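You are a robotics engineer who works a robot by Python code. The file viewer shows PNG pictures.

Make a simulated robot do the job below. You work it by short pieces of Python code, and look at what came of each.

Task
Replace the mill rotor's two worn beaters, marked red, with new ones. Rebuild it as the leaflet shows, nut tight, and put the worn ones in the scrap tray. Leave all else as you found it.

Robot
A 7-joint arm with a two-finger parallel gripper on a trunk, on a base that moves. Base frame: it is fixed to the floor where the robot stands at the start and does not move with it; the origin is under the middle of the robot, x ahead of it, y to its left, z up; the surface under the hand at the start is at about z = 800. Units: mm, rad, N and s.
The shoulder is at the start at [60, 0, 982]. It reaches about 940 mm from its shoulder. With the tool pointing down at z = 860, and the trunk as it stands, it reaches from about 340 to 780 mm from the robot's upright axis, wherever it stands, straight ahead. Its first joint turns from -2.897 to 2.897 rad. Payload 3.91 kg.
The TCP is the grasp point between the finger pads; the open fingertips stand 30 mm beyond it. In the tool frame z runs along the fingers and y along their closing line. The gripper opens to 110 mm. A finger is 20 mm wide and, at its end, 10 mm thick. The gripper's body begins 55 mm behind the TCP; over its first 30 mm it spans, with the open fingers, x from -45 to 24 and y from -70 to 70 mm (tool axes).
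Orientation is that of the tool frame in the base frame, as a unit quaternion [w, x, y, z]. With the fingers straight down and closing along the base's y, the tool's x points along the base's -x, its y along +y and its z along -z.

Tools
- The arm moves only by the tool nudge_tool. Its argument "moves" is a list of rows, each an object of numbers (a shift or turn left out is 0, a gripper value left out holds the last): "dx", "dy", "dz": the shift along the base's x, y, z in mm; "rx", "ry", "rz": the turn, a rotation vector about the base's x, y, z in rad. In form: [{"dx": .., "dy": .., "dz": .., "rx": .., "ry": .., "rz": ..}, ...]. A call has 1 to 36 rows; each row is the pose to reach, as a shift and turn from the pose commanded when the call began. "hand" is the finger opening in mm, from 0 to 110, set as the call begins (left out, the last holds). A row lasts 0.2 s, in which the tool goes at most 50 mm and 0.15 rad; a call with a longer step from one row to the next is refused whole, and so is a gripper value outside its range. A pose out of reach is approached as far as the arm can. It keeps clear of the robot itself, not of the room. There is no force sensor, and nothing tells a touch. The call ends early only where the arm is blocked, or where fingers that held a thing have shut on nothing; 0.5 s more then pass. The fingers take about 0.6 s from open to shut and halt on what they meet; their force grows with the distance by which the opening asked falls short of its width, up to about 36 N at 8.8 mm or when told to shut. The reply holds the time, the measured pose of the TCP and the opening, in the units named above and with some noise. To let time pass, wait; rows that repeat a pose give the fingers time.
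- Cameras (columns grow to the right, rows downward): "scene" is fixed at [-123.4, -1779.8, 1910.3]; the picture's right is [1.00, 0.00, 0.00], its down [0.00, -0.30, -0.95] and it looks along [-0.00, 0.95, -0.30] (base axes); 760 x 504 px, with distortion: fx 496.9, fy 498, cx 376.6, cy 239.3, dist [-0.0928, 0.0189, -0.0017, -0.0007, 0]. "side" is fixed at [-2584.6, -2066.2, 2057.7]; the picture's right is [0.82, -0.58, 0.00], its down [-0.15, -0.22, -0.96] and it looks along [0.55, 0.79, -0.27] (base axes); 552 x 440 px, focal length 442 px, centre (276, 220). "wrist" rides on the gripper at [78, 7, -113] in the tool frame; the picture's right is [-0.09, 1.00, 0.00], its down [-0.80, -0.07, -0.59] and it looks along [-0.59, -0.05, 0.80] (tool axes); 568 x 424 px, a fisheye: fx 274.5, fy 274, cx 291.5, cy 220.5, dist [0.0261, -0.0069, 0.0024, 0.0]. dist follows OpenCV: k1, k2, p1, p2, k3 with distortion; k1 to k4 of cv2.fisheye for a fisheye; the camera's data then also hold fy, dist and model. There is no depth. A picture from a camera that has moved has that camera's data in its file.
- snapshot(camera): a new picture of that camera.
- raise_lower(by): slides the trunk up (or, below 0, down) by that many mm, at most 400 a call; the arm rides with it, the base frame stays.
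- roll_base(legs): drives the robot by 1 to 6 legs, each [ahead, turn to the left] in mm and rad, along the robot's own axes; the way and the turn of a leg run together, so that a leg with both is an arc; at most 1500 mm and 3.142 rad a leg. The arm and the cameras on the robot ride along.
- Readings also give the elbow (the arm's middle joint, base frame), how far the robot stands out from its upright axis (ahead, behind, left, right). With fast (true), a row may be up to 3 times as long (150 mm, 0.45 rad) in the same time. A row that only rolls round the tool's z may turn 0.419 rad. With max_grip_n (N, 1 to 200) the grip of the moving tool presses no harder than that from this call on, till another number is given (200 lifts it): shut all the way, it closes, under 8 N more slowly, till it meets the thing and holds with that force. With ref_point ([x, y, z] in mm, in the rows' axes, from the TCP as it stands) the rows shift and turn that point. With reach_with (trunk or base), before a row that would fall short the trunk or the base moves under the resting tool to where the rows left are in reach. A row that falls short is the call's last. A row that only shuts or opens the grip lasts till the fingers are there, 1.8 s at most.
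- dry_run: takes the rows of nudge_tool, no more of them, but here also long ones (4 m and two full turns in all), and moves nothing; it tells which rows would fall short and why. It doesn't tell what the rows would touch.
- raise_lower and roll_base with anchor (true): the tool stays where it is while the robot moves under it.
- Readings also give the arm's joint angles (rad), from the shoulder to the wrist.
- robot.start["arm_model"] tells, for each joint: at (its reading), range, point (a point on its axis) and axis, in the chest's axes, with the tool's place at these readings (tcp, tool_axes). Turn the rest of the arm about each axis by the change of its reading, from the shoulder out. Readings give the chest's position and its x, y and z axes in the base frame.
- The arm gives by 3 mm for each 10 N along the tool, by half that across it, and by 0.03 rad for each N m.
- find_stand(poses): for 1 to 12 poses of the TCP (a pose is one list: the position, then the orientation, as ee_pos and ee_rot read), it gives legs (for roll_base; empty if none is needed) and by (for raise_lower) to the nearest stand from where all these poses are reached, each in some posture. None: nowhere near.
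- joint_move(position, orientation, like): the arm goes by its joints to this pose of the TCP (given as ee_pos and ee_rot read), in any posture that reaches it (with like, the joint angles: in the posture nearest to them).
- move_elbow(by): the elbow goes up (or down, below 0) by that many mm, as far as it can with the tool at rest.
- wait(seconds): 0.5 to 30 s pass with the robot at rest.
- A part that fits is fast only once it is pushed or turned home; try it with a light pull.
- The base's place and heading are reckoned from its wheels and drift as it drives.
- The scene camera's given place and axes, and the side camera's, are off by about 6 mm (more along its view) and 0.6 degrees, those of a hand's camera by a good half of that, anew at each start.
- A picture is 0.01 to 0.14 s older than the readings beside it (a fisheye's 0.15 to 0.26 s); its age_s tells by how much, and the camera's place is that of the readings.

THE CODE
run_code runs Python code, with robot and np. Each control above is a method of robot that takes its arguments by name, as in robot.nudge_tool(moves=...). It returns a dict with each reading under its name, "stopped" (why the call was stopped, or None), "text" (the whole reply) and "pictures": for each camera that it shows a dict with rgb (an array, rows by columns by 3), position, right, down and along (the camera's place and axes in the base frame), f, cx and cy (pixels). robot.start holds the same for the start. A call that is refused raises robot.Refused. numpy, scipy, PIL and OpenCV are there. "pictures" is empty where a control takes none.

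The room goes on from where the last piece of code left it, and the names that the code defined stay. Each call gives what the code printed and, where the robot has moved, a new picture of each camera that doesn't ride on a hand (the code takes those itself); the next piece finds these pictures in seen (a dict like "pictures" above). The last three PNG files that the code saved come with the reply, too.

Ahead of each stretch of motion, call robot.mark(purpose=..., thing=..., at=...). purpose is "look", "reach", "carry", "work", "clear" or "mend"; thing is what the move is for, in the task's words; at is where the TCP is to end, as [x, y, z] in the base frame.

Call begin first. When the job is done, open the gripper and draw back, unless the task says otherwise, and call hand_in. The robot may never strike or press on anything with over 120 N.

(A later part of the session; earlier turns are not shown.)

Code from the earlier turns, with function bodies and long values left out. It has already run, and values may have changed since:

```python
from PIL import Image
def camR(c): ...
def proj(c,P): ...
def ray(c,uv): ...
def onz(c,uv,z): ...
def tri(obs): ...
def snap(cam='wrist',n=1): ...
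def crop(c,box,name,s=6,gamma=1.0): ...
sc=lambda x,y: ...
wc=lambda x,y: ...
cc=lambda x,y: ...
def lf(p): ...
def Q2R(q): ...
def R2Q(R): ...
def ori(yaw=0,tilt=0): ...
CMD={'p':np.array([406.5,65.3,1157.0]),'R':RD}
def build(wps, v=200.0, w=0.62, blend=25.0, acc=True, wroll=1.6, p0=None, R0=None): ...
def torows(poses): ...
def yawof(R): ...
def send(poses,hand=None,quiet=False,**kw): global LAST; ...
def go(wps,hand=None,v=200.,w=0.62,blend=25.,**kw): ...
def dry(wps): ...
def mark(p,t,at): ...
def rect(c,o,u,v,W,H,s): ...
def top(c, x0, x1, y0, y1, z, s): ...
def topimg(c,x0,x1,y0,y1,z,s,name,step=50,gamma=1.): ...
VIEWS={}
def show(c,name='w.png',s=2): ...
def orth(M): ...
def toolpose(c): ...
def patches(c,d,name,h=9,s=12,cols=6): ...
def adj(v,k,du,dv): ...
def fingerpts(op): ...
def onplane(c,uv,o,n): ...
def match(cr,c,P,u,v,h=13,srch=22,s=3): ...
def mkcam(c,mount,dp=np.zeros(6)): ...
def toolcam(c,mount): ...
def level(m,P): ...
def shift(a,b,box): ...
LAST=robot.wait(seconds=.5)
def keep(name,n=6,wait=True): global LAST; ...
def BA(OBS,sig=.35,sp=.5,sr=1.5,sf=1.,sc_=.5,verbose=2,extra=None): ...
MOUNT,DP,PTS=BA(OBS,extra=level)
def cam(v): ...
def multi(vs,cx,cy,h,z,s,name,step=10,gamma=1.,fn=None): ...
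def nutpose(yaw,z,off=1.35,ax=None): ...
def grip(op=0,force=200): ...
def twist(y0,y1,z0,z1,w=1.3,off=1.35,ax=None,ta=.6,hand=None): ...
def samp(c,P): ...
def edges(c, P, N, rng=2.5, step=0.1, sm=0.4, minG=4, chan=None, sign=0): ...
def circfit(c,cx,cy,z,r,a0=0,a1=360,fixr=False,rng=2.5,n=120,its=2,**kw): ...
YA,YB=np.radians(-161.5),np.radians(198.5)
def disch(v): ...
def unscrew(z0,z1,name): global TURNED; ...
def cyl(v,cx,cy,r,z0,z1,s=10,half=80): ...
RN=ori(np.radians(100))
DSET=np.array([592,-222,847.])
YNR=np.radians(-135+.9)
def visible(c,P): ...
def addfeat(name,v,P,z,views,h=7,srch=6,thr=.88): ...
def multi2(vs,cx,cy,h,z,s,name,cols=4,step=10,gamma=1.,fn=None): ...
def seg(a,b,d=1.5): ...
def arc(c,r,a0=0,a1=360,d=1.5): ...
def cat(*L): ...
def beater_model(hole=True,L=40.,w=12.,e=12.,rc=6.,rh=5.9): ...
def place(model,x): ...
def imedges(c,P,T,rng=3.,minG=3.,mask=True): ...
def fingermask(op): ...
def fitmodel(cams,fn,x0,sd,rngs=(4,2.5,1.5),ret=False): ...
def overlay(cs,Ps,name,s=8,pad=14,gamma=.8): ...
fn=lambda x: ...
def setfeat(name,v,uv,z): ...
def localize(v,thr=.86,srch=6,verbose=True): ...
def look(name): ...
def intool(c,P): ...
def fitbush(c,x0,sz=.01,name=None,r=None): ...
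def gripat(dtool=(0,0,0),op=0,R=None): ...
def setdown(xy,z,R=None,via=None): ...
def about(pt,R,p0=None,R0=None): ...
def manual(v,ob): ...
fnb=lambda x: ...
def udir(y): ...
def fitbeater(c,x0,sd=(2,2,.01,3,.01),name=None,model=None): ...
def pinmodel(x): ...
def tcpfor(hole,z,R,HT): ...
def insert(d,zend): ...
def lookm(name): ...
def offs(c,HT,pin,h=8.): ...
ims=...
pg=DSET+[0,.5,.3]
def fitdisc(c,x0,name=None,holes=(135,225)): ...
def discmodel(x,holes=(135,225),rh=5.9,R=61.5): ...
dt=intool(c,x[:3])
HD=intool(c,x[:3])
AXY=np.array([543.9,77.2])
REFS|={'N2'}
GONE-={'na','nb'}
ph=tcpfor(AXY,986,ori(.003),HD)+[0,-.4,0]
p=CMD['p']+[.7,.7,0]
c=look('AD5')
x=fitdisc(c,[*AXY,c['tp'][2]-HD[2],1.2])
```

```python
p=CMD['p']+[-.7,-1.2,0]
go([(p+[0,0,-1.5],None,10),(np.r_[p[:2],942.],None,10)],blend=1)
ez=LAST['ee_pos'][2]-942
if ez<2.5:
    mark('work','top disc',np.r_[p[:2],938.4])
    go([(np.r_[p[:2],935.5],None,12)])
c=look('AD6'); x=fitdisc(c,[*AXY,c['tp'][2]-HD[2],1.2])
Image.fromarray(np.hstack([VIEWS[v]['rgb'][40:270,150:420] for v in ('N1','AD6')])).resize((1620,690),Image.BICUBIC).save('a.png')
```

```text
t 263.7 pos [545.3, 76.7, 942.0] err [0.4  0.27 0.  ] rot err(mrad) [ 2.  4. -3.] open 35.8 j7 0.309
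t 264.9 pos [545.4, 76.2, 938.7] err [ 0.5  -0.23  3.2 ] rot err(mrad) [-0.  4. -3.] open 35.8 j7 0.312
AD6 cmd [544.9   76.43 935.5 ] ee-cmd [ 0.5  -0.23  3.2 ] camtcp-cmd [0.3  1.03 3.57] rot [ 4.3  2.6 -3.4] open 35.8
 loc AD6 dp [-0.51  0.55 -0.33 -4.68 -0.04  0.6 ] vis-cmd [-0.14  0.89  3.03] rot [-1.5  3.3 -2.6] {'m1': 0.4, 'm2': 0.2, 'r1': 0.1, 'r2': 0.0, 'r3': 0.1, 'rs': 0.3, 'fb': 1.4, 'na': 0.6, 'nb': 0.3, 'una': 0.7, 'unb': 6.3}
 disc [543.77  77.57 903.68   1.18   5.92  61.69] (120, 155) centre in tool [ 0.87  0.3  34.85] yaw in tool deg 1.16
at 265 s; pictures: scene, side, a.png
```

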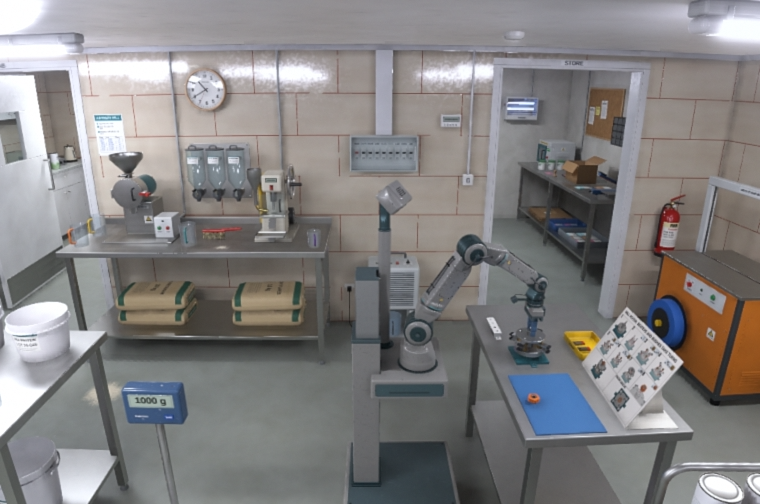

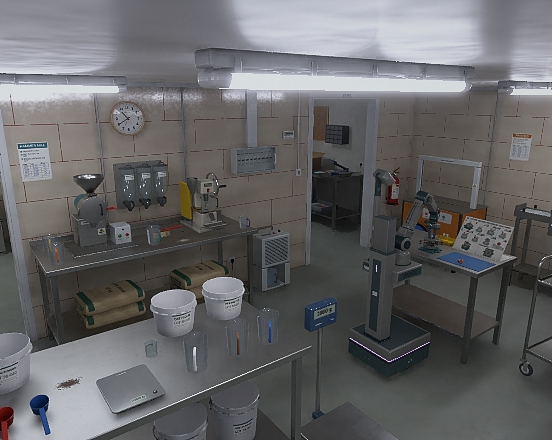

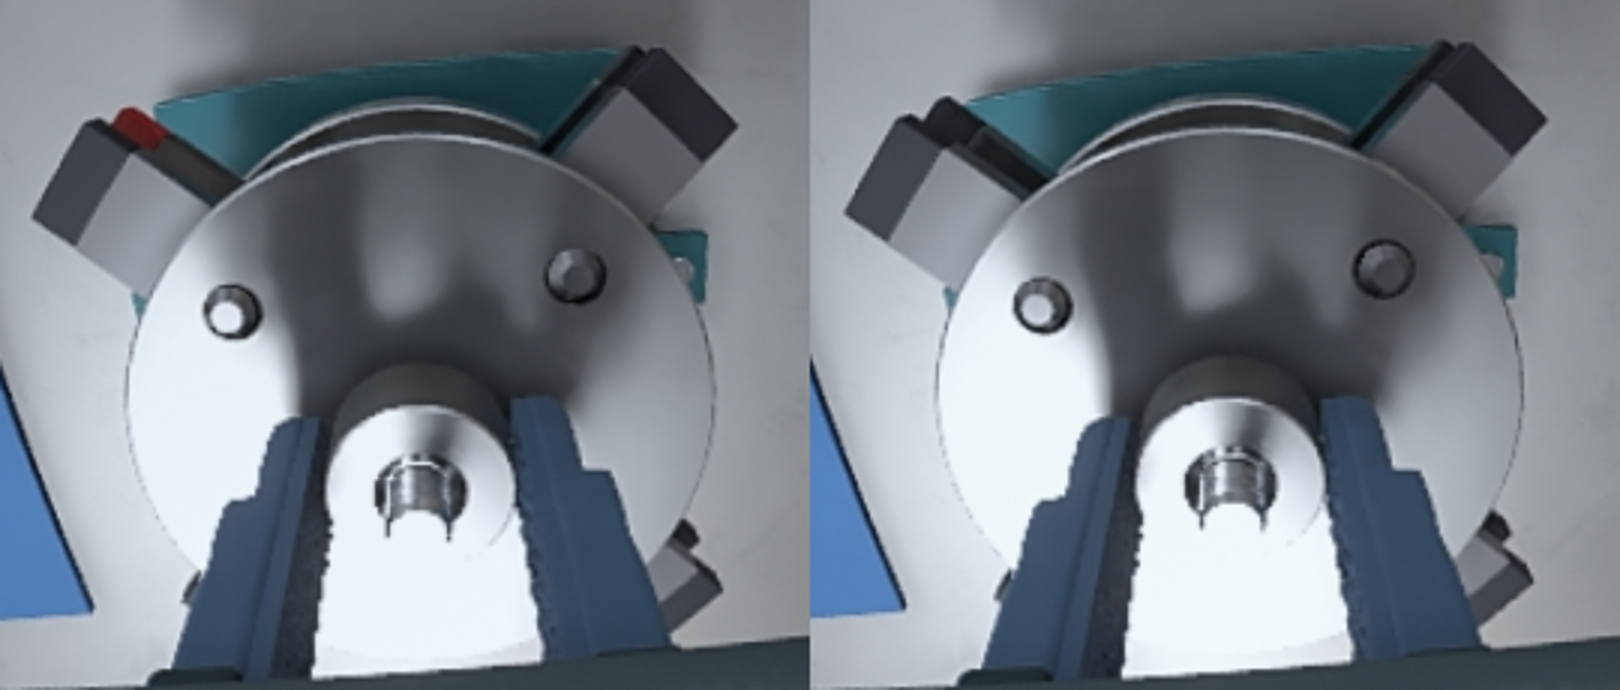

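```python
mark('clear','top disc',[*AXY,992])
send([(np.r_[CMD['p'][:2],938.5],CMD['R'])]*2,hand=56)
GONE-={'NL','NR','FL','FR'}; GONE|={'nbush','ubush','flpin','shaft','fa','fb','unb'}
pg=np.array([465,-255.6,839.])
mark('reach','nut',pg)
p=CMD['p']
go([(p+[0,0,52],None,110),([520,-40,990],ori(.5)),(pg+[2,10,70],ori(np.radians(97))),(pg+[0,0,36],RN),(pg,RN,65)],v=180,w=.68,blend=12)
c=lookm('AE1')
Image.fromarray(np.hstack([VIEWS[v]['rgb'][140:260,225:355] for v in ('L','AE1')])).resize((1560,720),Image.BICUBIC).save('a.png')
def nutmodel(x):
    a=np.radians(np.arange(0,360,5.)); f=lambda a:(x[4]+x[5]*np.cos(5*a)+x[6]*np.cos(10*a))[:,None]*np.c_[np.cos(a),np.sin(a),0*a]
    P=f(a); T=f(a+.001)-P; return place((P,T/np.linalg.norm(T,axis=1)[:,None]),x[:4])
def fitnut(c,x0,name=None,sz=.01,sxy=2,shape=(12,.85,.1),ss=(.3,.2,.1)):
    x,s,n=fitmodel([c],nutmodel,[*x0,*shape],[sxy,sxy,sz,5,*ss])
    if name: overlay([c],nutmodel(x)[0],name,pad=30)
    d=c['tR'].inv().apply(udir(np.radians(x[3])))
    print(' nut',x,n,'centre in tool',intool(c,x[:3]),'lobe in tool deg',np.degrees(np.arctan2(d[1],-d[0])).round(2)); return x
fitnut(cam('C2'),[544,77.2,947,-35.5]);fitnut(cam('D'),[544,77.2,947,-35.5]); fitnut(cam('Ga'),[544,77.2,948.5,288.5]); fitnut(cam('I'),[544,77.2,953.8,288.5]); fitnut(cam('L'),[465.3,-256,828.3,190])
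x=fitnut(c,[465.3,-256,828.3,190],name='b.png')
```

```text
t 265.9 pos [545.5, 76.3, 938.7] err [ 0.6  -0.13  0.2 ] rot err(mrad) [ 2.  0. -3.] open 55.6 j7 0.312
t 270.7 pos [465.5, -256.4, 839.1] err [ 0.5 -0.8  0.1] rot err(mrad) [ 3.  3. -3.] open 55.6 j7 -1.988
AE1 cmd [ 465.  -255.6  839. ] ee-cmd [ 0.5 -0.7  0.1] camtcp-cmd [ 0.57 -0.83  0.05] rot [ 0.3  4.4 -1.9] open 55.6
 nut [543.62  76.85 947.   -34.9   11.88   0.75   0.03] (72, 72) centre in tool [ 6.38  4.52 67.78] lobe in tool deg 91.18
 nut [543.58  76.86 947.   -34.83  11.87   0.8    0.04] (72, 72) centre in tool [-0.76 -1.22 11.78] lobe in tool deg 90.73
 nut [543.36  76.99 948.5  289.08  11.91   0.78   0.03] (70, 72) centre in tool [-0.46 -1.76 10.52] lobe in tool deg 90.7
 nut [542.8   76.79 953.8  289.69  11.92   0.76   0.03] (72, 72) centre in tool [-0.77 -0.12 11.16] lobe in tool deg 90.99
 nut [ 464.68 -255.73  828.3   190.98   11.85    0.79    0.04] (72, 72) centre in tool [-0.52  0.   11.03] lobe in tool deg 91.09
 nut [ 464.88 -255.64  828.3   190.62   11.87    0.78    0.05] (72, 72) centre in tool [-0.75  0.56 10.82] lobe in tool deg 90.77
at 271 s; pictures: scene, side, a.png, b.png
```

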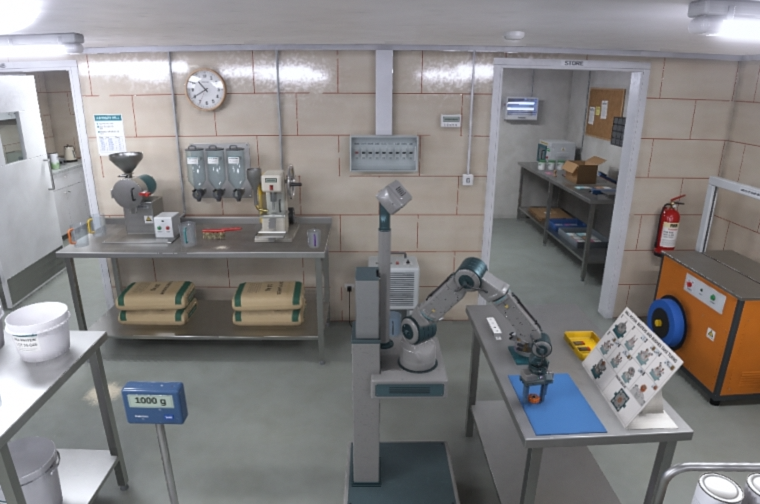

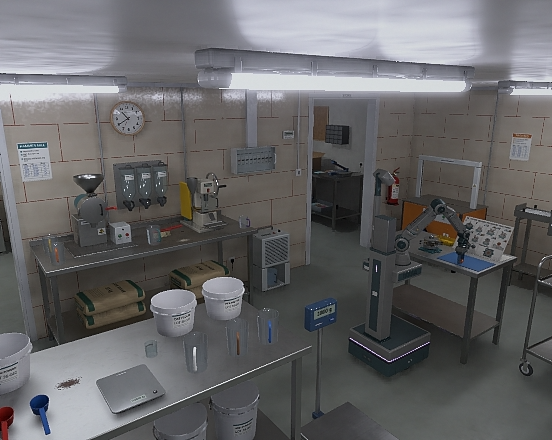

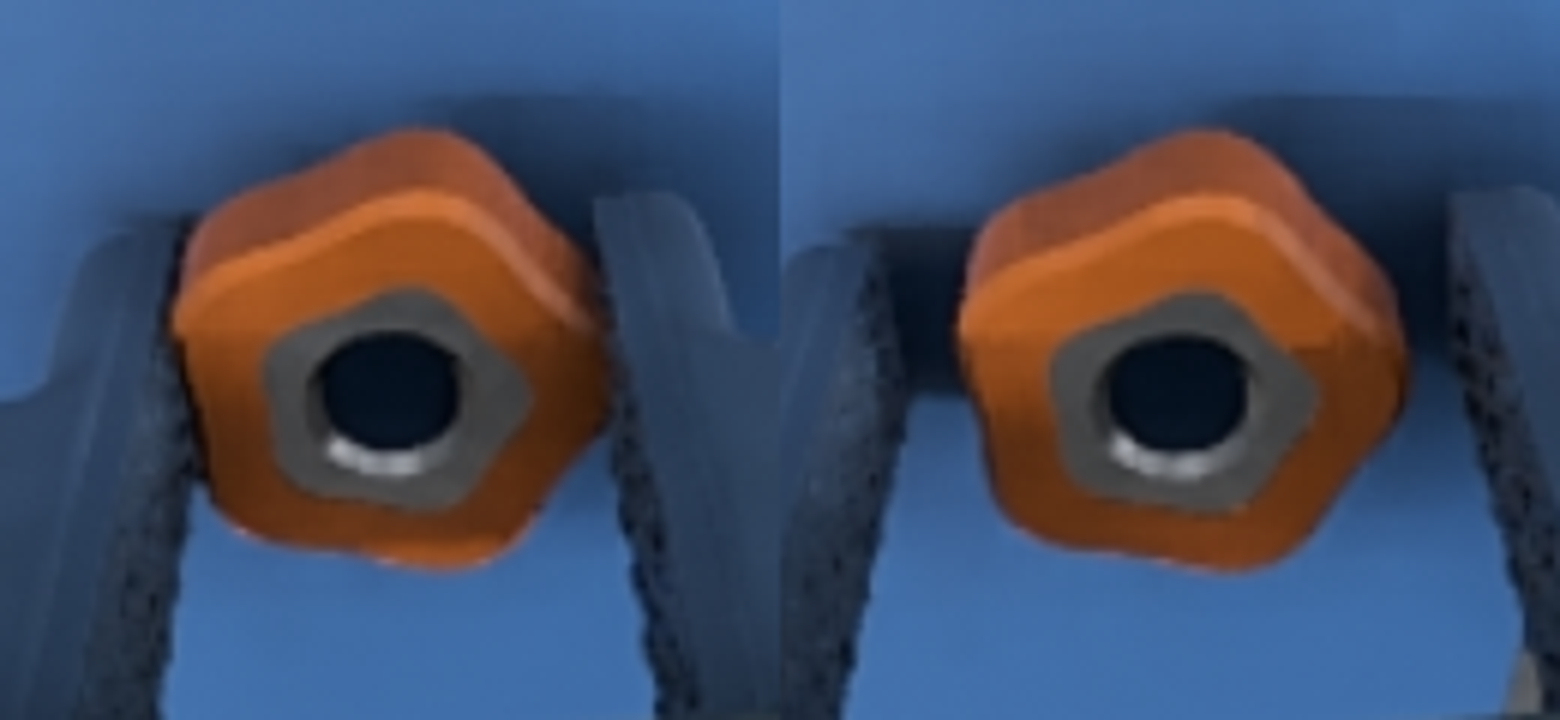

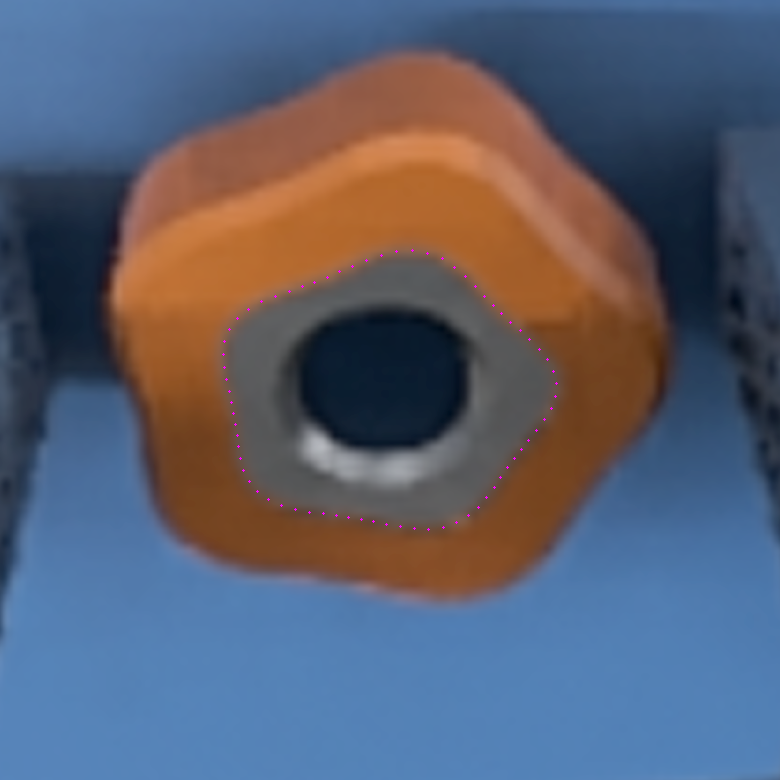

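```python
gripat((-.6,.5,0))
assert 37<LAST['opening']<40.5
c=lookm('AE2'); x=fitnut(c,x[:4]); HN=intool(c,x[:3])
AXY=np.array([543.8,77.1]); OFF=0.; RB=ori(YB)
ph=tcpfor(AXY,978,RB,HN)
mark('carry','nut',tcpfor(AXY,966,RB,HN))
p=CMD['p']
go([(p+[0,0,30],None,100),([505,-70,995],ori(np.radians(165))),(ph+[0,0,17],RB),(ph,RB,45)],v=170,w=.68,blend=14)
c=look('AE3'); x=fitnut(c,[*AXY,c['tp'][2]-HN[2],289]); d=offs(c,HN,AXY,23.5); disch('AE3'); show(c,'a.png'); print(LAST['joint angles'])
```

```text
t 272.8 pos [465.7, -256.5, 838.1] err [ 1.3 -1.4 -0.9] rot err(mrad) [ 1.  2. -3.] open 39.2 j7 -1.988
AE2 cmd [ 464.4 -255.1  839. ] ee-cmd [ 1.3 -1.4 -0.9] camtcp-cmd [ 0.16 -0.41  0.04] rot [ 1.3  5.3 -1.9] open 39.2
 nut [ 465.14 -255.64  828.3   190.63   11.87    0.78    0.02] (72, 72) centre in tool [-0.35  0.02 10.26] lobe in tool deg 90.78
t 277.4 pos [546.1, 76.7, 977.8] err [ 1.97 -0.53 -0.2 ] rot err(mrad) [-0.  2. -3.] open 39.2 j7 -2.887
AE3 cmd [544.13  77.23 978.  ] ee-cmd [ 1.97 -0.43 -0.2 ] camtcp-cmd [ 2.57  0.05 -1.79] rot [-1.1  1.1 -5.1] open 39.2
 loc AE3 dp [-1.35  0.79  0.23 -0.66  0.18  0.2 ] vis-cmd [ 0.9   0.59 -0.75] rot [-1.4  1.7 -4.1] {'FL': 0.4, 'FR': 0.4, 'm2': 0.3, 'r1': 0.1, 'r2': 0.2, 'r3': 0.1, 'r4': 0.1, 'rs': 0.2, 'na': 0.1, 'una': 0.9}
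 nut [544.71  77.74 966.98 289.38  11.81   0.76   0.03] (72, 72) centre in tool [-0.31 -0.02 10.26] lobe in tool deg 91.12
 hole bottom [544.64  77.65 943.49] to pin [-0.84 -0.55]
AE3 [544.12  76.88  61.52   0.18  57.  ] tcp z by disc 977.2017325909686
[0.567, 0.539, 0.993, 1.735, -0.492, 1.143, -2.887]
at 278 s; pictures: scene, side, a.png
```

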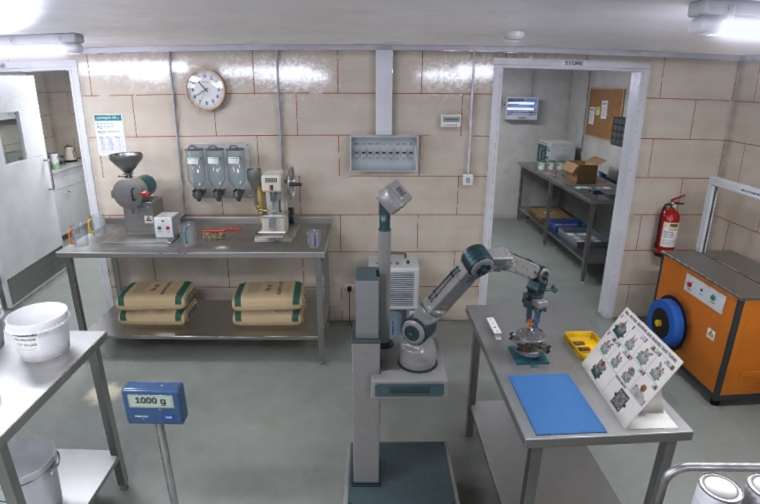

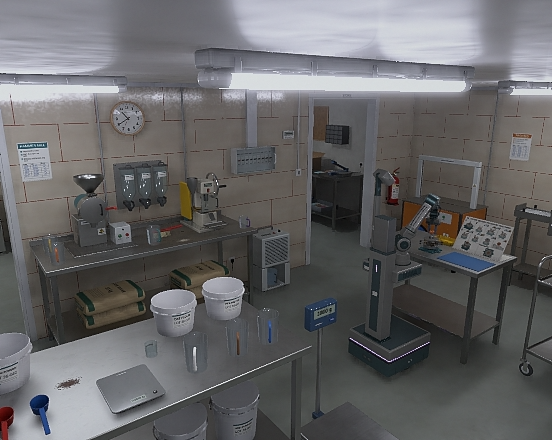

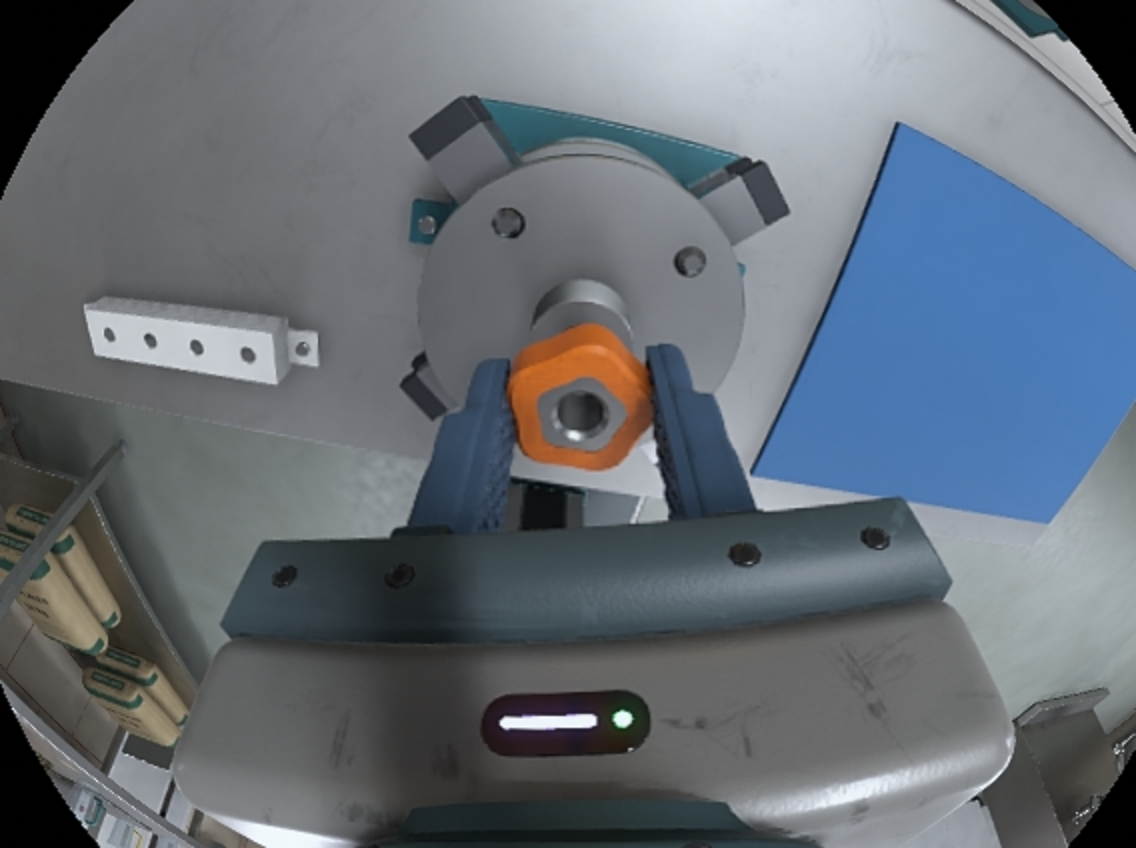

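```python
p=CMD['p']+[-.7,-.6,0]
go([(p+[0,0,-2],None,12),(np.r_[p[:2],963.],None,14)],blend=1)
c=look('AE4'); x=fitnut(c,[*AXY,c['tp'][2]-HN[2],289]); d=offs(c,HN,AXY,23.5); disch('AE4')
```

```text
t 279.5 pos [542.7, 77.0, 965.3] err [-0.73  0.37  2.3 ] rot err(mrad) [-3.  4. -3.] open 39.2 j7 -2.876
AE4 cmd [543.43  76.63 963.  ] ee-cmd [-0.73  0.37  2.3 ] camtcp-cmd [-0.1   0.41  0.54] rot [-1.8  2.8 -4.2] open 39.2
 loc AE4 dp [ 1.11  0.36  0.15 -0.27 -0.91  0.53] vis-cmd [0.72 0.78 1.55] rot [-1.3  1.5 -3.3] {'FL': 0.4, 'FR': 0.4, 'm2': 0.5, 'r1': 0.2, 'r2': 0.1, 'r3': 0.1, 'r4': 0.1, 'rs': 0.1, 'na': 0.2, 'nb': 1.8, 'una': 0.8}
 nut [543.85  77.35 954.28 289.21  11.8    0.76   0.03] (72, 72) centre in tool [-0.29 -0.05 10.26] lobe in tool deg 90.9
 hole bottom [543.77  77.23 930.79] to pin [ 0.03 -0.13]
AE4 [544.63  76.96  61.3    0.28  48.  ] tcp z by disc 965.1155691996346
at 280 s; pictures: scene, side
```

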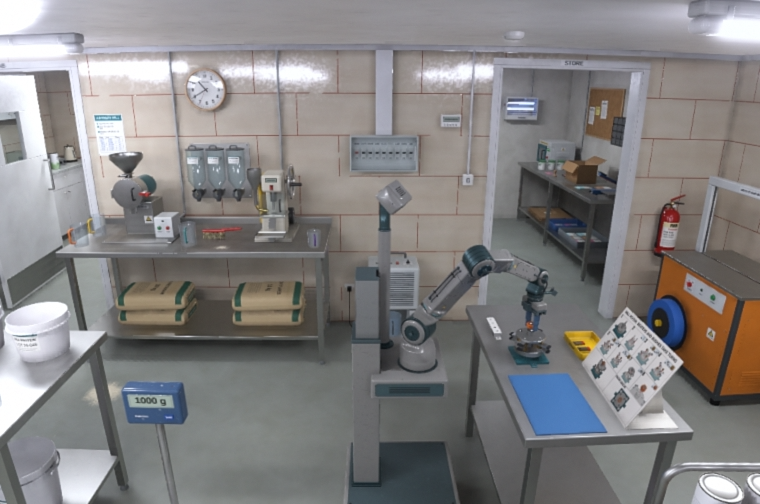

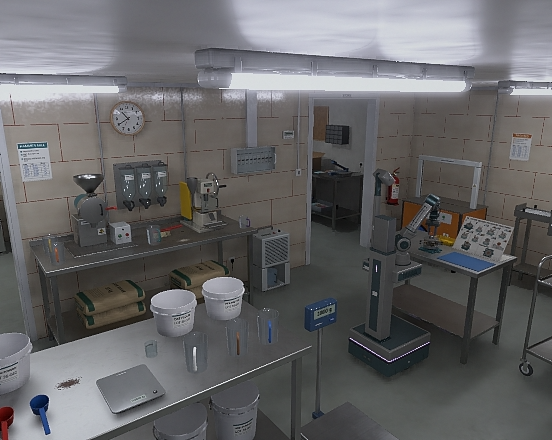

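```python
AXC=np.array([543.4,76.8])
mark('work','nut',[*AXC,961])
twist(YB,YA,962.6,960.7,w=1.2,off=0,ax=AXC)
c=look('AF1'); x=fitnut(c,[*AXY,c['tp'][2]-HN[2],289]); disch('AF1'); show(c,'a.png')
```

```text
t 286.3 pos [543.3, 76.8, 962.8] err [-0.1  0.   2.1] rot err(mrad) [-0.  2.  7.] open 38.7 j7 2.852
AF1 cmd [543.4  76.8 960.7] ee-cmd [-0.1  0.   2.1] camtcp-cmd [ 0.45 -0.75  2.51] rot [-2.4  2.1  3.9] open 39.2
 loc AF1 dp [ 0.58  0.92  0.06 -0.1  -0.44  0.76] vis-cmd [0.76 0.59 2.35] rot [-1.5  1.6  4.9] {'FL': 0.7, 'FR': 0.2, 'm2': 0.2, 'r1': 0.1, 'r2': 0.1, 'r3': 0.1, 'r4': 0.1, 'rs': 0.0, 'na': 0.2, 'nb': 1.8, 'una': 0.8}
 nut [543.87  77.31 952.79 289.74  11.8    0.76   0.04] (72, 72) centre in tool [-0.27 -0.02 10.26] lobe in tool deg 90.96
AF1 [544.54  76.98  61.5    0.23  52.  ] tcp z by disc 963.0658223026695
at 287 s; pictures: scene, side, a.png
```

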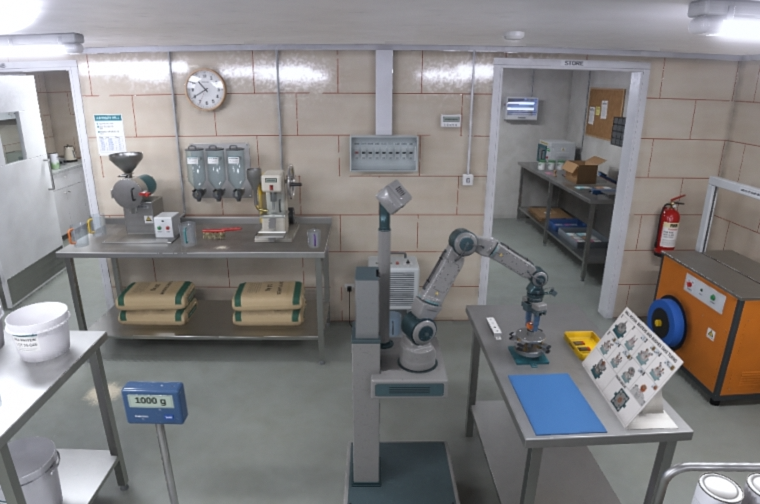

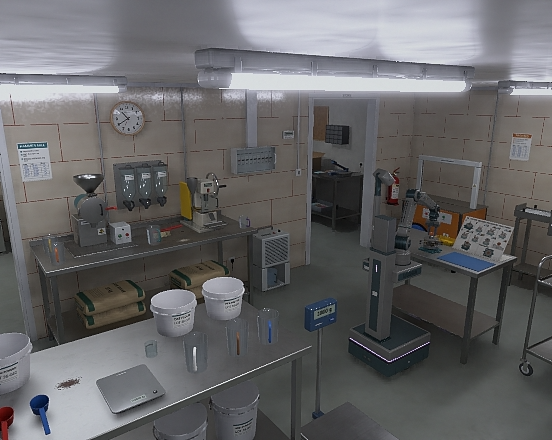

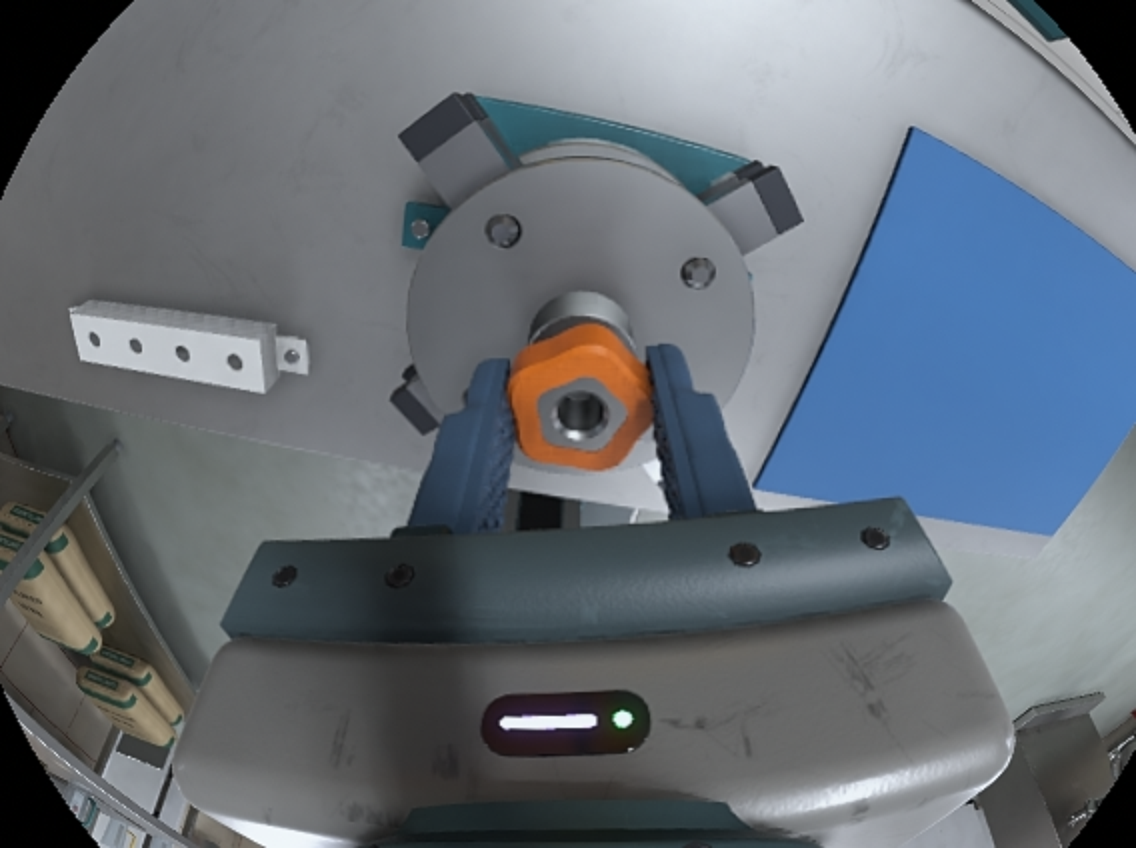

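```python
def screw(z0,ang,name,w=1.5):
    z1=z0-1.75*ang/360-.3
    mark('work','nut',[*AXC,z1])
    grip(54)
    twist(YA,YB,CMD['p'][2],z0,w=1.9,ta=.4,off=0,ax=AXC)
    grip(0)
    twist(YB,YB-np.radians(ang),z0,z1,w=w,off=0,ax=AXC)
    c=look(name); disch(name); return c
def nutz(c,zg,yaw=289.5):
    # height of the nut's top: where its centre falls on the shaft's axis
    x=fitnut(c,[*AXY,zg,yaw]); v=x[:3]-c['position']; t=((np.array([543.85,77.25])-c['position'][:2])@v[:2])/(v[:2]@v[:2]); z=c['position'][2]+t*v[2]; print(' nut top z',round(z,2)); return z,x
c=screw(963,360,'AG1'); z,x=nutz(c,951)
assert z>949.8
c=screw(961.2,360,'AH1'); z,x=nutz(c,949.3); show(c,'a.png')
for v,zg in (('Ga',948.5),('Gb',950.3),('H',952),('I',953.8)):
    localize(v,verbose=False); print(v); nutz(cam(v),zg)
```

```text
t 287.4 pos [544.5, 77.4, 959.8] err [ 1.1  0.6 -0.9] rot err(mrad) [0. 0. 1.] open 54.1 j7 2.855
t 291.7 pos [542.8, 77.5, 962.0] err [-0.6  0.7 -1. ] rot err(mrad) [-1. -4.  2.] open 54.1 j7 -2.876
t 292.2 pos [542.7, 77.7, 961.9] err [-0.7  0.9 -1.1] rot err(mrad) [ 0. -2.  1.] open 39.3 j7 -2.875
t 297.3 pos [542.4, 77.0, 962.2] err [-1.    0.2   1.25] rot err(mrad) [ 0. -2.  1.] open 38.8 j7 2.862
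AG1 cmd [543.4   76.8  960.95] ee-cmd [-1.    0.2   1.15] camtcp-cmd [-0.06 -1.12  1.24] rot [-4.   0.3 -2.7] open 38.8
 loc AG1 dp [ 0.95  1.07 -0.45  0.54  0.03  0.97] vis-cmd [0.45 0.59 0.73] rot [-3.4 -0.2 -1.1] {'FL': 0.3, 'FR': 0.2, 'm2': 0.1, 'r1': 0.1, 'r2': 0.1, 'r3': 0.0, 'r4': 0.1, 'rs': 0.0, 'na': 0.2, 'nb': 1.9, 'una': 0.9}
AG1 [544.58  76.99  61.57   0.24  59.  ] tcp z by disc 961.4785911771727
 nut [543.86  77.38 951.   289.06  11.84   0.79   0.04] (71, 72) centre in tool [ 0.02 -0.03 10.68] lobe in tool deg 90.63
 nut top z 950.94
t 298.4 pos [544.4, 76.1, 960.5] err [ 1.   -0.7  -0.45] rot err(mrad) [-2.  2. -3.] open 53.8 j7 2.866
t 302.7 pos [544.3, 76.5, 960.7] err [ 0.9 -0.3 -0.5] rot err(mrad) [-5.  3.  1.] open 53.8 j7 -2.868
t 304.2 pos [543.1, 78.1, 959.8] err [-0.3  1.3 -1.4] rot err(mrad) [-4. -1.  1.] open 39.0 j7 -2.866
t 309.3 pos [543.6, 77.7, 958.5] err [ 0.2   0.9  -0.65] rot err(mrad) [-4. -3. -3.] open 39.0 j7 2.864
AH1 cmd [543.4   76.8  959.15] ee-cmd [ 0.2   0.9  -0.65] camtcp-cmd [1.54 0.53 0.22] rot [-2.5 -3.7 -5.2] open 39.0
 loc AH1 dp [-0.11 -0.02 -0.07 -0.84 -0.23  0.85] vis-cmd [ 0.78  0.74 -0.31] rot [-2.8 -4.2 -4.4] {'FL': 0.5, 'FR': 0.3, 'm2': 0.2, 'r1': 0.1, 'r2': 0.1, 'r3': 0.1, 'r4': 0.1, 'rs': 0.3, 'na': 0.1, 'nb': 1.9, 'una': 1.0}
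AH1 [544.28  76.79  61.31   0.26  55.  ] tcp z by disc 959.367328369721
 nut [543.7   77.34 949.3  288.53  11.8    0.76   0.03] (72, 72) centre in tool [-0.54 -0.    9.54] lobe in tool deg 90.28
 nut top z 949.48
Ga
 nut [543.48  76.87 948.5  289.06  11.89   0.78   0.03] (68, 72) centre in tool [-0.33 -1.74 10.31] lobe in tool deg 90.67
 nut top z 949.16
Gb
 nut [543.6   76.91 950.3  288.94  11.87   0.76   0.03] (71, 72) centre in tool [-0.39 -0.1  10.34] lobe in tool deg 90.12
 nut top z 950.79
H
 nut [543.56  76.99 952.   289.22  11.86   0.77   0.03] (71, 72) centre in tool [-0.99 -0.09 10.27] lobe in tool deg 90.55
 nut top z 952.52
I
 nut [543.56  77.05 953.8  289.9   11.86   0.76   0.03] (72, 72) centre in tool [-0.34 -0.08 10.49] lobe in tool deg 91.14
 nut top z 954.3
at 310 s; pictures: scene, side, a.png
```

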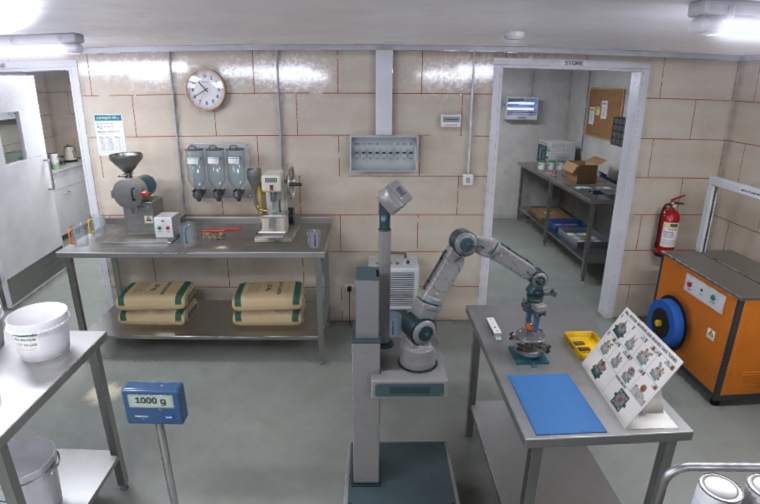

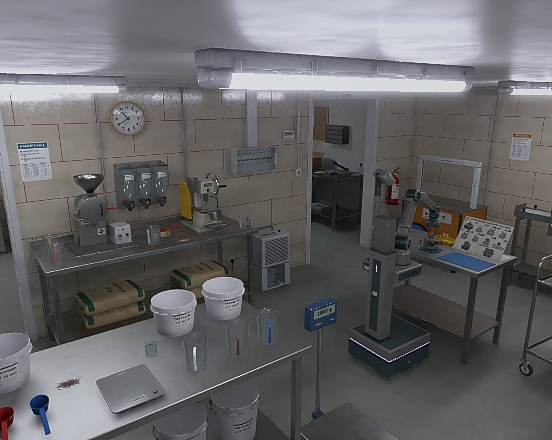

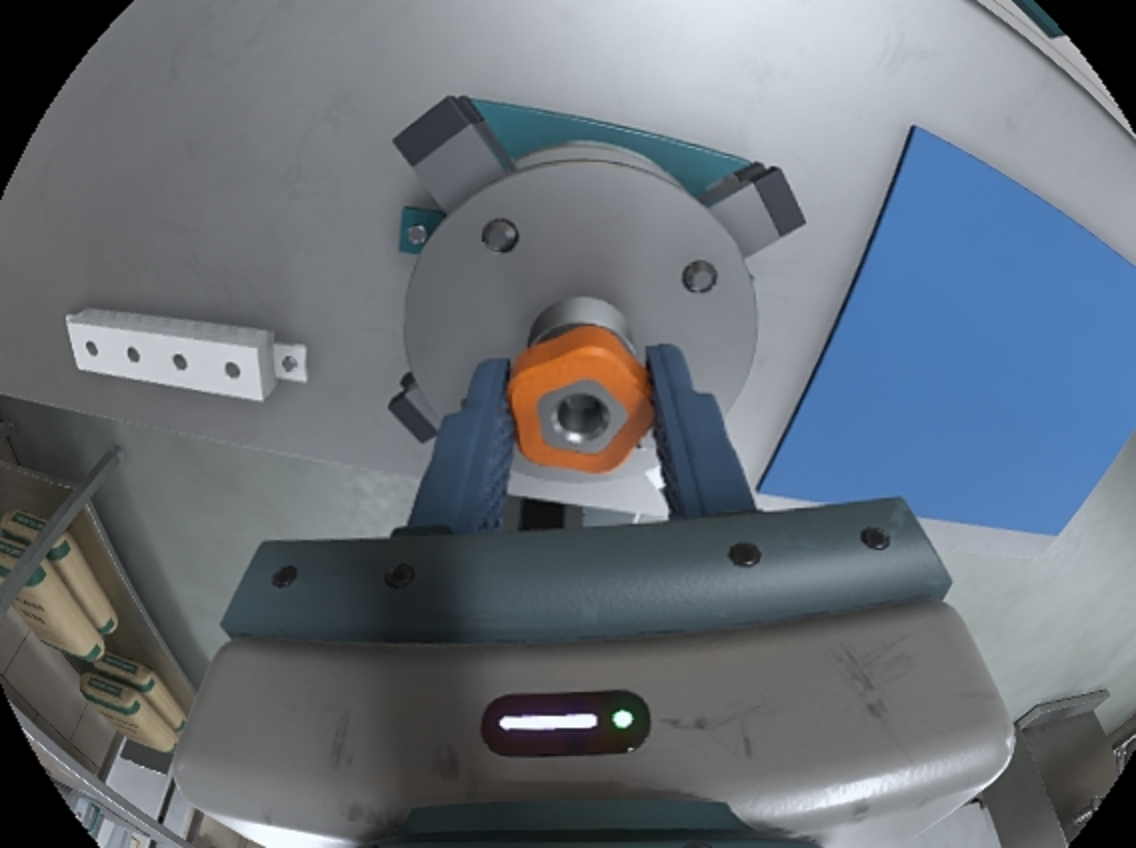

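```python
c=screw(959.4,290,'AI1'); ANG=290
def lobe(c): return np.degrees(yawof(c['tR']))+90.7
z,x=nutz(c,948,lobe(c))
def more(da,w=.35):
    global ANG
    y0=YB-np.radians(ANG); ANG+=da
    r=twist(y0,YB-np.radians(ANG),CMD['p'][2],CMD['p'][2]-1.75*da/360,w=w,off=0,ax=AXC,ta=.3)
    e=(Q2R(r['ee_rot'])*CMD['R'].inv()).as_rotvec()[2]*1000; return e,r['opening']
while ANG<358:
    e,op=more(14)
    print(ANG,e,op)
    if e>16 or op>40: break
c=look('AI2'); z,x=nutz(c,947.6,lobe(c)); show(c,'a.png')
```

```text
t 311.1 pos [543.2, 77.7, 958.0] err [-0.2   0.9  -1.15] rot err(mrad) [-2. -2.  4.] open 54.2 j7 2.861
t 315.3 pos [543.8, 77.3, 959.6] err [0.4 0.5 0.2] rot err(mrad) [-3.  4.  1.] open 54.2 j7 -2.862
t 316.2 pos [543.5, 77.1, 959.3] err [ 0.1  0.3 -0.1] rot err(mrad) [-4. -3.  1.] open 39.0 j7 -2.862
t 320.5 pos [543.7, 76.8, 956.5] err [ 0.3   0.   -1.19] rot err(mrad) [-1. -1.  4.] open 39.0 j7 1.716
AI1 cmd [543.4   76.8  957.69] ee-cmd [ 0.3   0.   -1.19] camtcp-cmd [ 1.19 -0.49  0.25] rot [ 1.8 -2.2  1.1] open 39.0
 loc AI1 dp [-0.16  1.31  0.24 -1.27 -1.05  0.29] vis-cmd [ 0.58  0.97 -0.16] rot [-1.1 -2.9  1.9] {'FL': 0.5, 'bs': 0.2, 'm2': 0.4, 'na': 6.2}
AI1 [543.53  77.38  61.23   0.15  70.  ] tcp z by disc 958.2787001772328
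 nut [543.98  77.33 948.    -0.98  11.97   0.78   0.04] (71, 72) centre in tool [-0.42 -0.02  9.53] lobe in tool deg 90.41
 nut top z 947.85
t 322.3 pos [543.6, 76.9, 956.4] err [ 0.2   0.1  -1.22] rot err(mrad) [ 1. -2.  4.] open 39.0 j7 1.957
304 3.928060465707054 39.0
t 323.5 pos [543.6, 76.9, 956.3] err [ 0.2   0.1  -1.25] rot err(mrad) [-2. -1. -2.] open 39.0 j7 2.185
318 -1.5032858486459422 39.0
t 324.7 pos [543.6, 76.9, 956.3] err [ 0.2   0.1  -1.19] rot err(mrad) [-1. -3.  3.] open 39.0 j7 2.407
332 2.933592015702919 39.0
t 325.9 pos [543.5, 77.0, 956.2] err [ 0.1   0.2  -1.22] rot err(mrad) [-2. -1.  5.] open 39.0 j7 2.632
346 4.757963528358689 39.0
t 327.2 pos [543.5, 77.0, 956.1] err [ 0.1   0.2  -1.25] rot err(mrad) [-2. -0.  2.] open 39.0 j7 2.859
360 2.480485905487712 39.0
AI2 cmd [543.4   76.8  957.35] ee-cmd [ 0.1   0.2  -1.25] camtcp-cmd [ 0.87  0.86 -0.02] rot [-3.  -1.7 -2.2] open 39.0
 loc AI2 dp [ 0.28  0.16  0.33 -0.3  -0.47  2.36] vis-cmd [ 0.72  0.74 -0.28] rot [-2.8 -1.5 -0.4] {'FL': 0.5, 'FR': 0.3, 'm2': 0.4, 'r1': 0.1, 'r2': 0.2, 'r3': 0.1, 'r4': 0.1, 'rs': 0.1, 'na': 0.2, 'nb': 1.9, 'una': 1.0}
 nut [543.89  77.42 947.6  -71.    11.81   0.81   0.04] (72, 72) centre in tool [-0.26  0.01  9.47] lobe in tool deg 90.53
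 nut top z 947.48
at 328 s; pictures: scene, side, a.png
```

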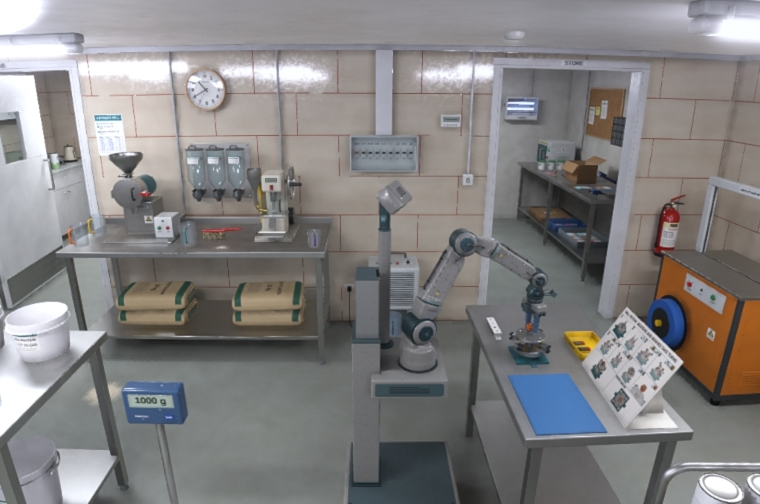

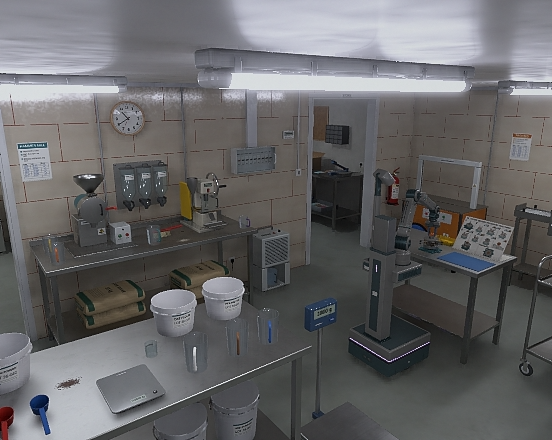

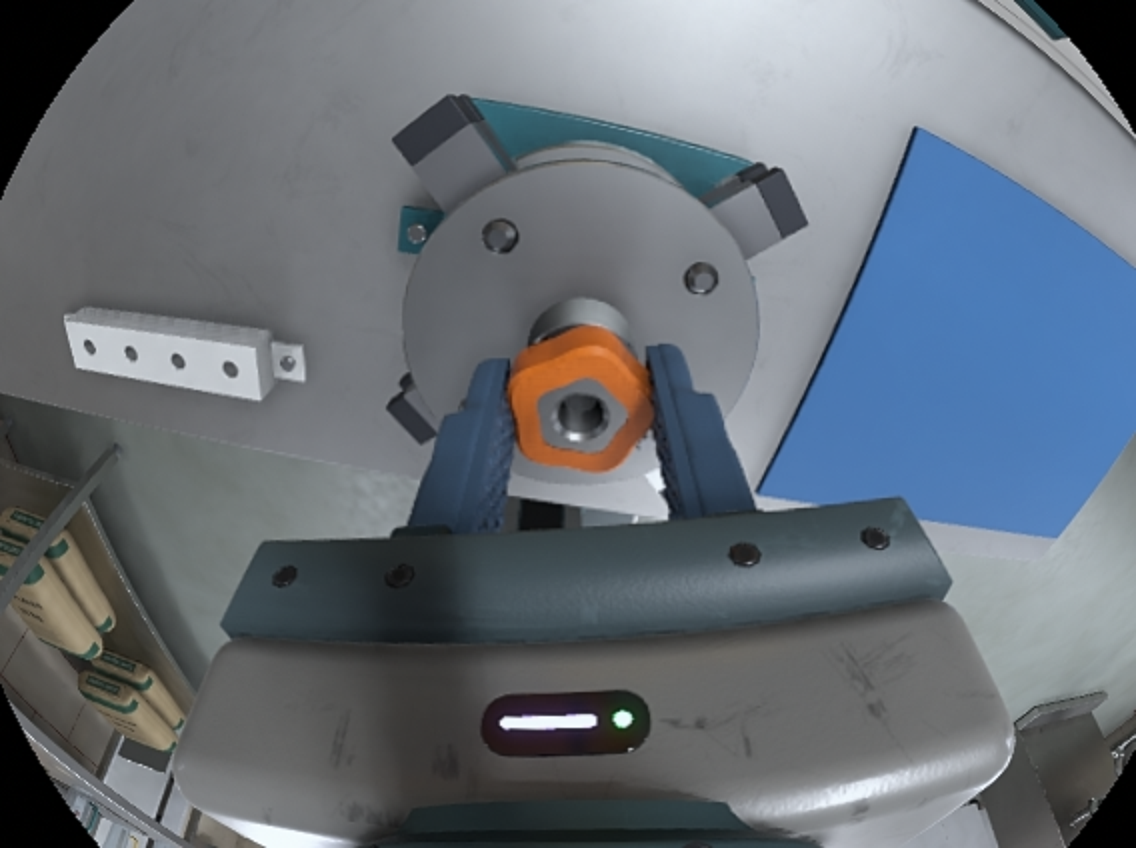

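```python
mark('work','nut',[*AXC,957])
grip(54)
ANG=360-144
twist(YA,YB-np.radians(ANG),CMD['p'][2],957.4,w=1.9,ta=.4,off=0,ax=AXC)
grip(0)
while ANG<345:
    e,op=more(16)
    print(ANG-216,e,op)
    if e>16 or op>40: break
c=look('AJ1'); z,x=nutz(c,947.3,lobe(c)); show(c,'a.png')
```

```text
t 328.6 pos [543.6, 76.3, 955.0] err [ 0.2  -0.5  -2.35] rot err(mrad) [-2. -0. -3.] open 54.1 j7 2.859
t 330.9 pos [542.1, 77.0, 957.1] err [-1.3  0.2 -0.3] rot err(mrad) [-3. -4.  4.] open 54.1 j7 0.518
t 331.8 pos [542.2, 77.4, 956.9] err [-1.2  0.6 -0.5] rot err(mrad) [-3. -4.  2.] open 39.1 j7 0.522
t 333.3 pos [543.2, 78.1, 957.6] err [-0.2   1.3   0.28] rot err(mrad) [ 0.  0. 21.] open 39.1 j7 0.763
16 20.939227879826284 39.1
AJ1 cmd [543.4   76.8  957.32] ee-cmd [-0.2   1.3   0.28] camtcp-cmd [0.31 0.88 0.33] rot [ 0.7  0.1 16.2] open 39.1
 loc AJ1 dp [-0.79  0.28 -0.33 -1.19  0.31  1.35] vis-cmd [-0.69  1.32  0.02] rot [-1.1 -0.6 17. ] {'NR': 0.2, 'bs': 0.3, 'm1': 0.5, 'na': 0.9, 'una': 0.3}
 nut [544.25  77.16 947.3   57.77  12.03   0.77   0.03] (72, 72) centre in tool [-1.8   0.02 10.05] lobe in tool deg 90.3
 nut top z 947.85
at 334 s; pictures: scene, side, a.png
```

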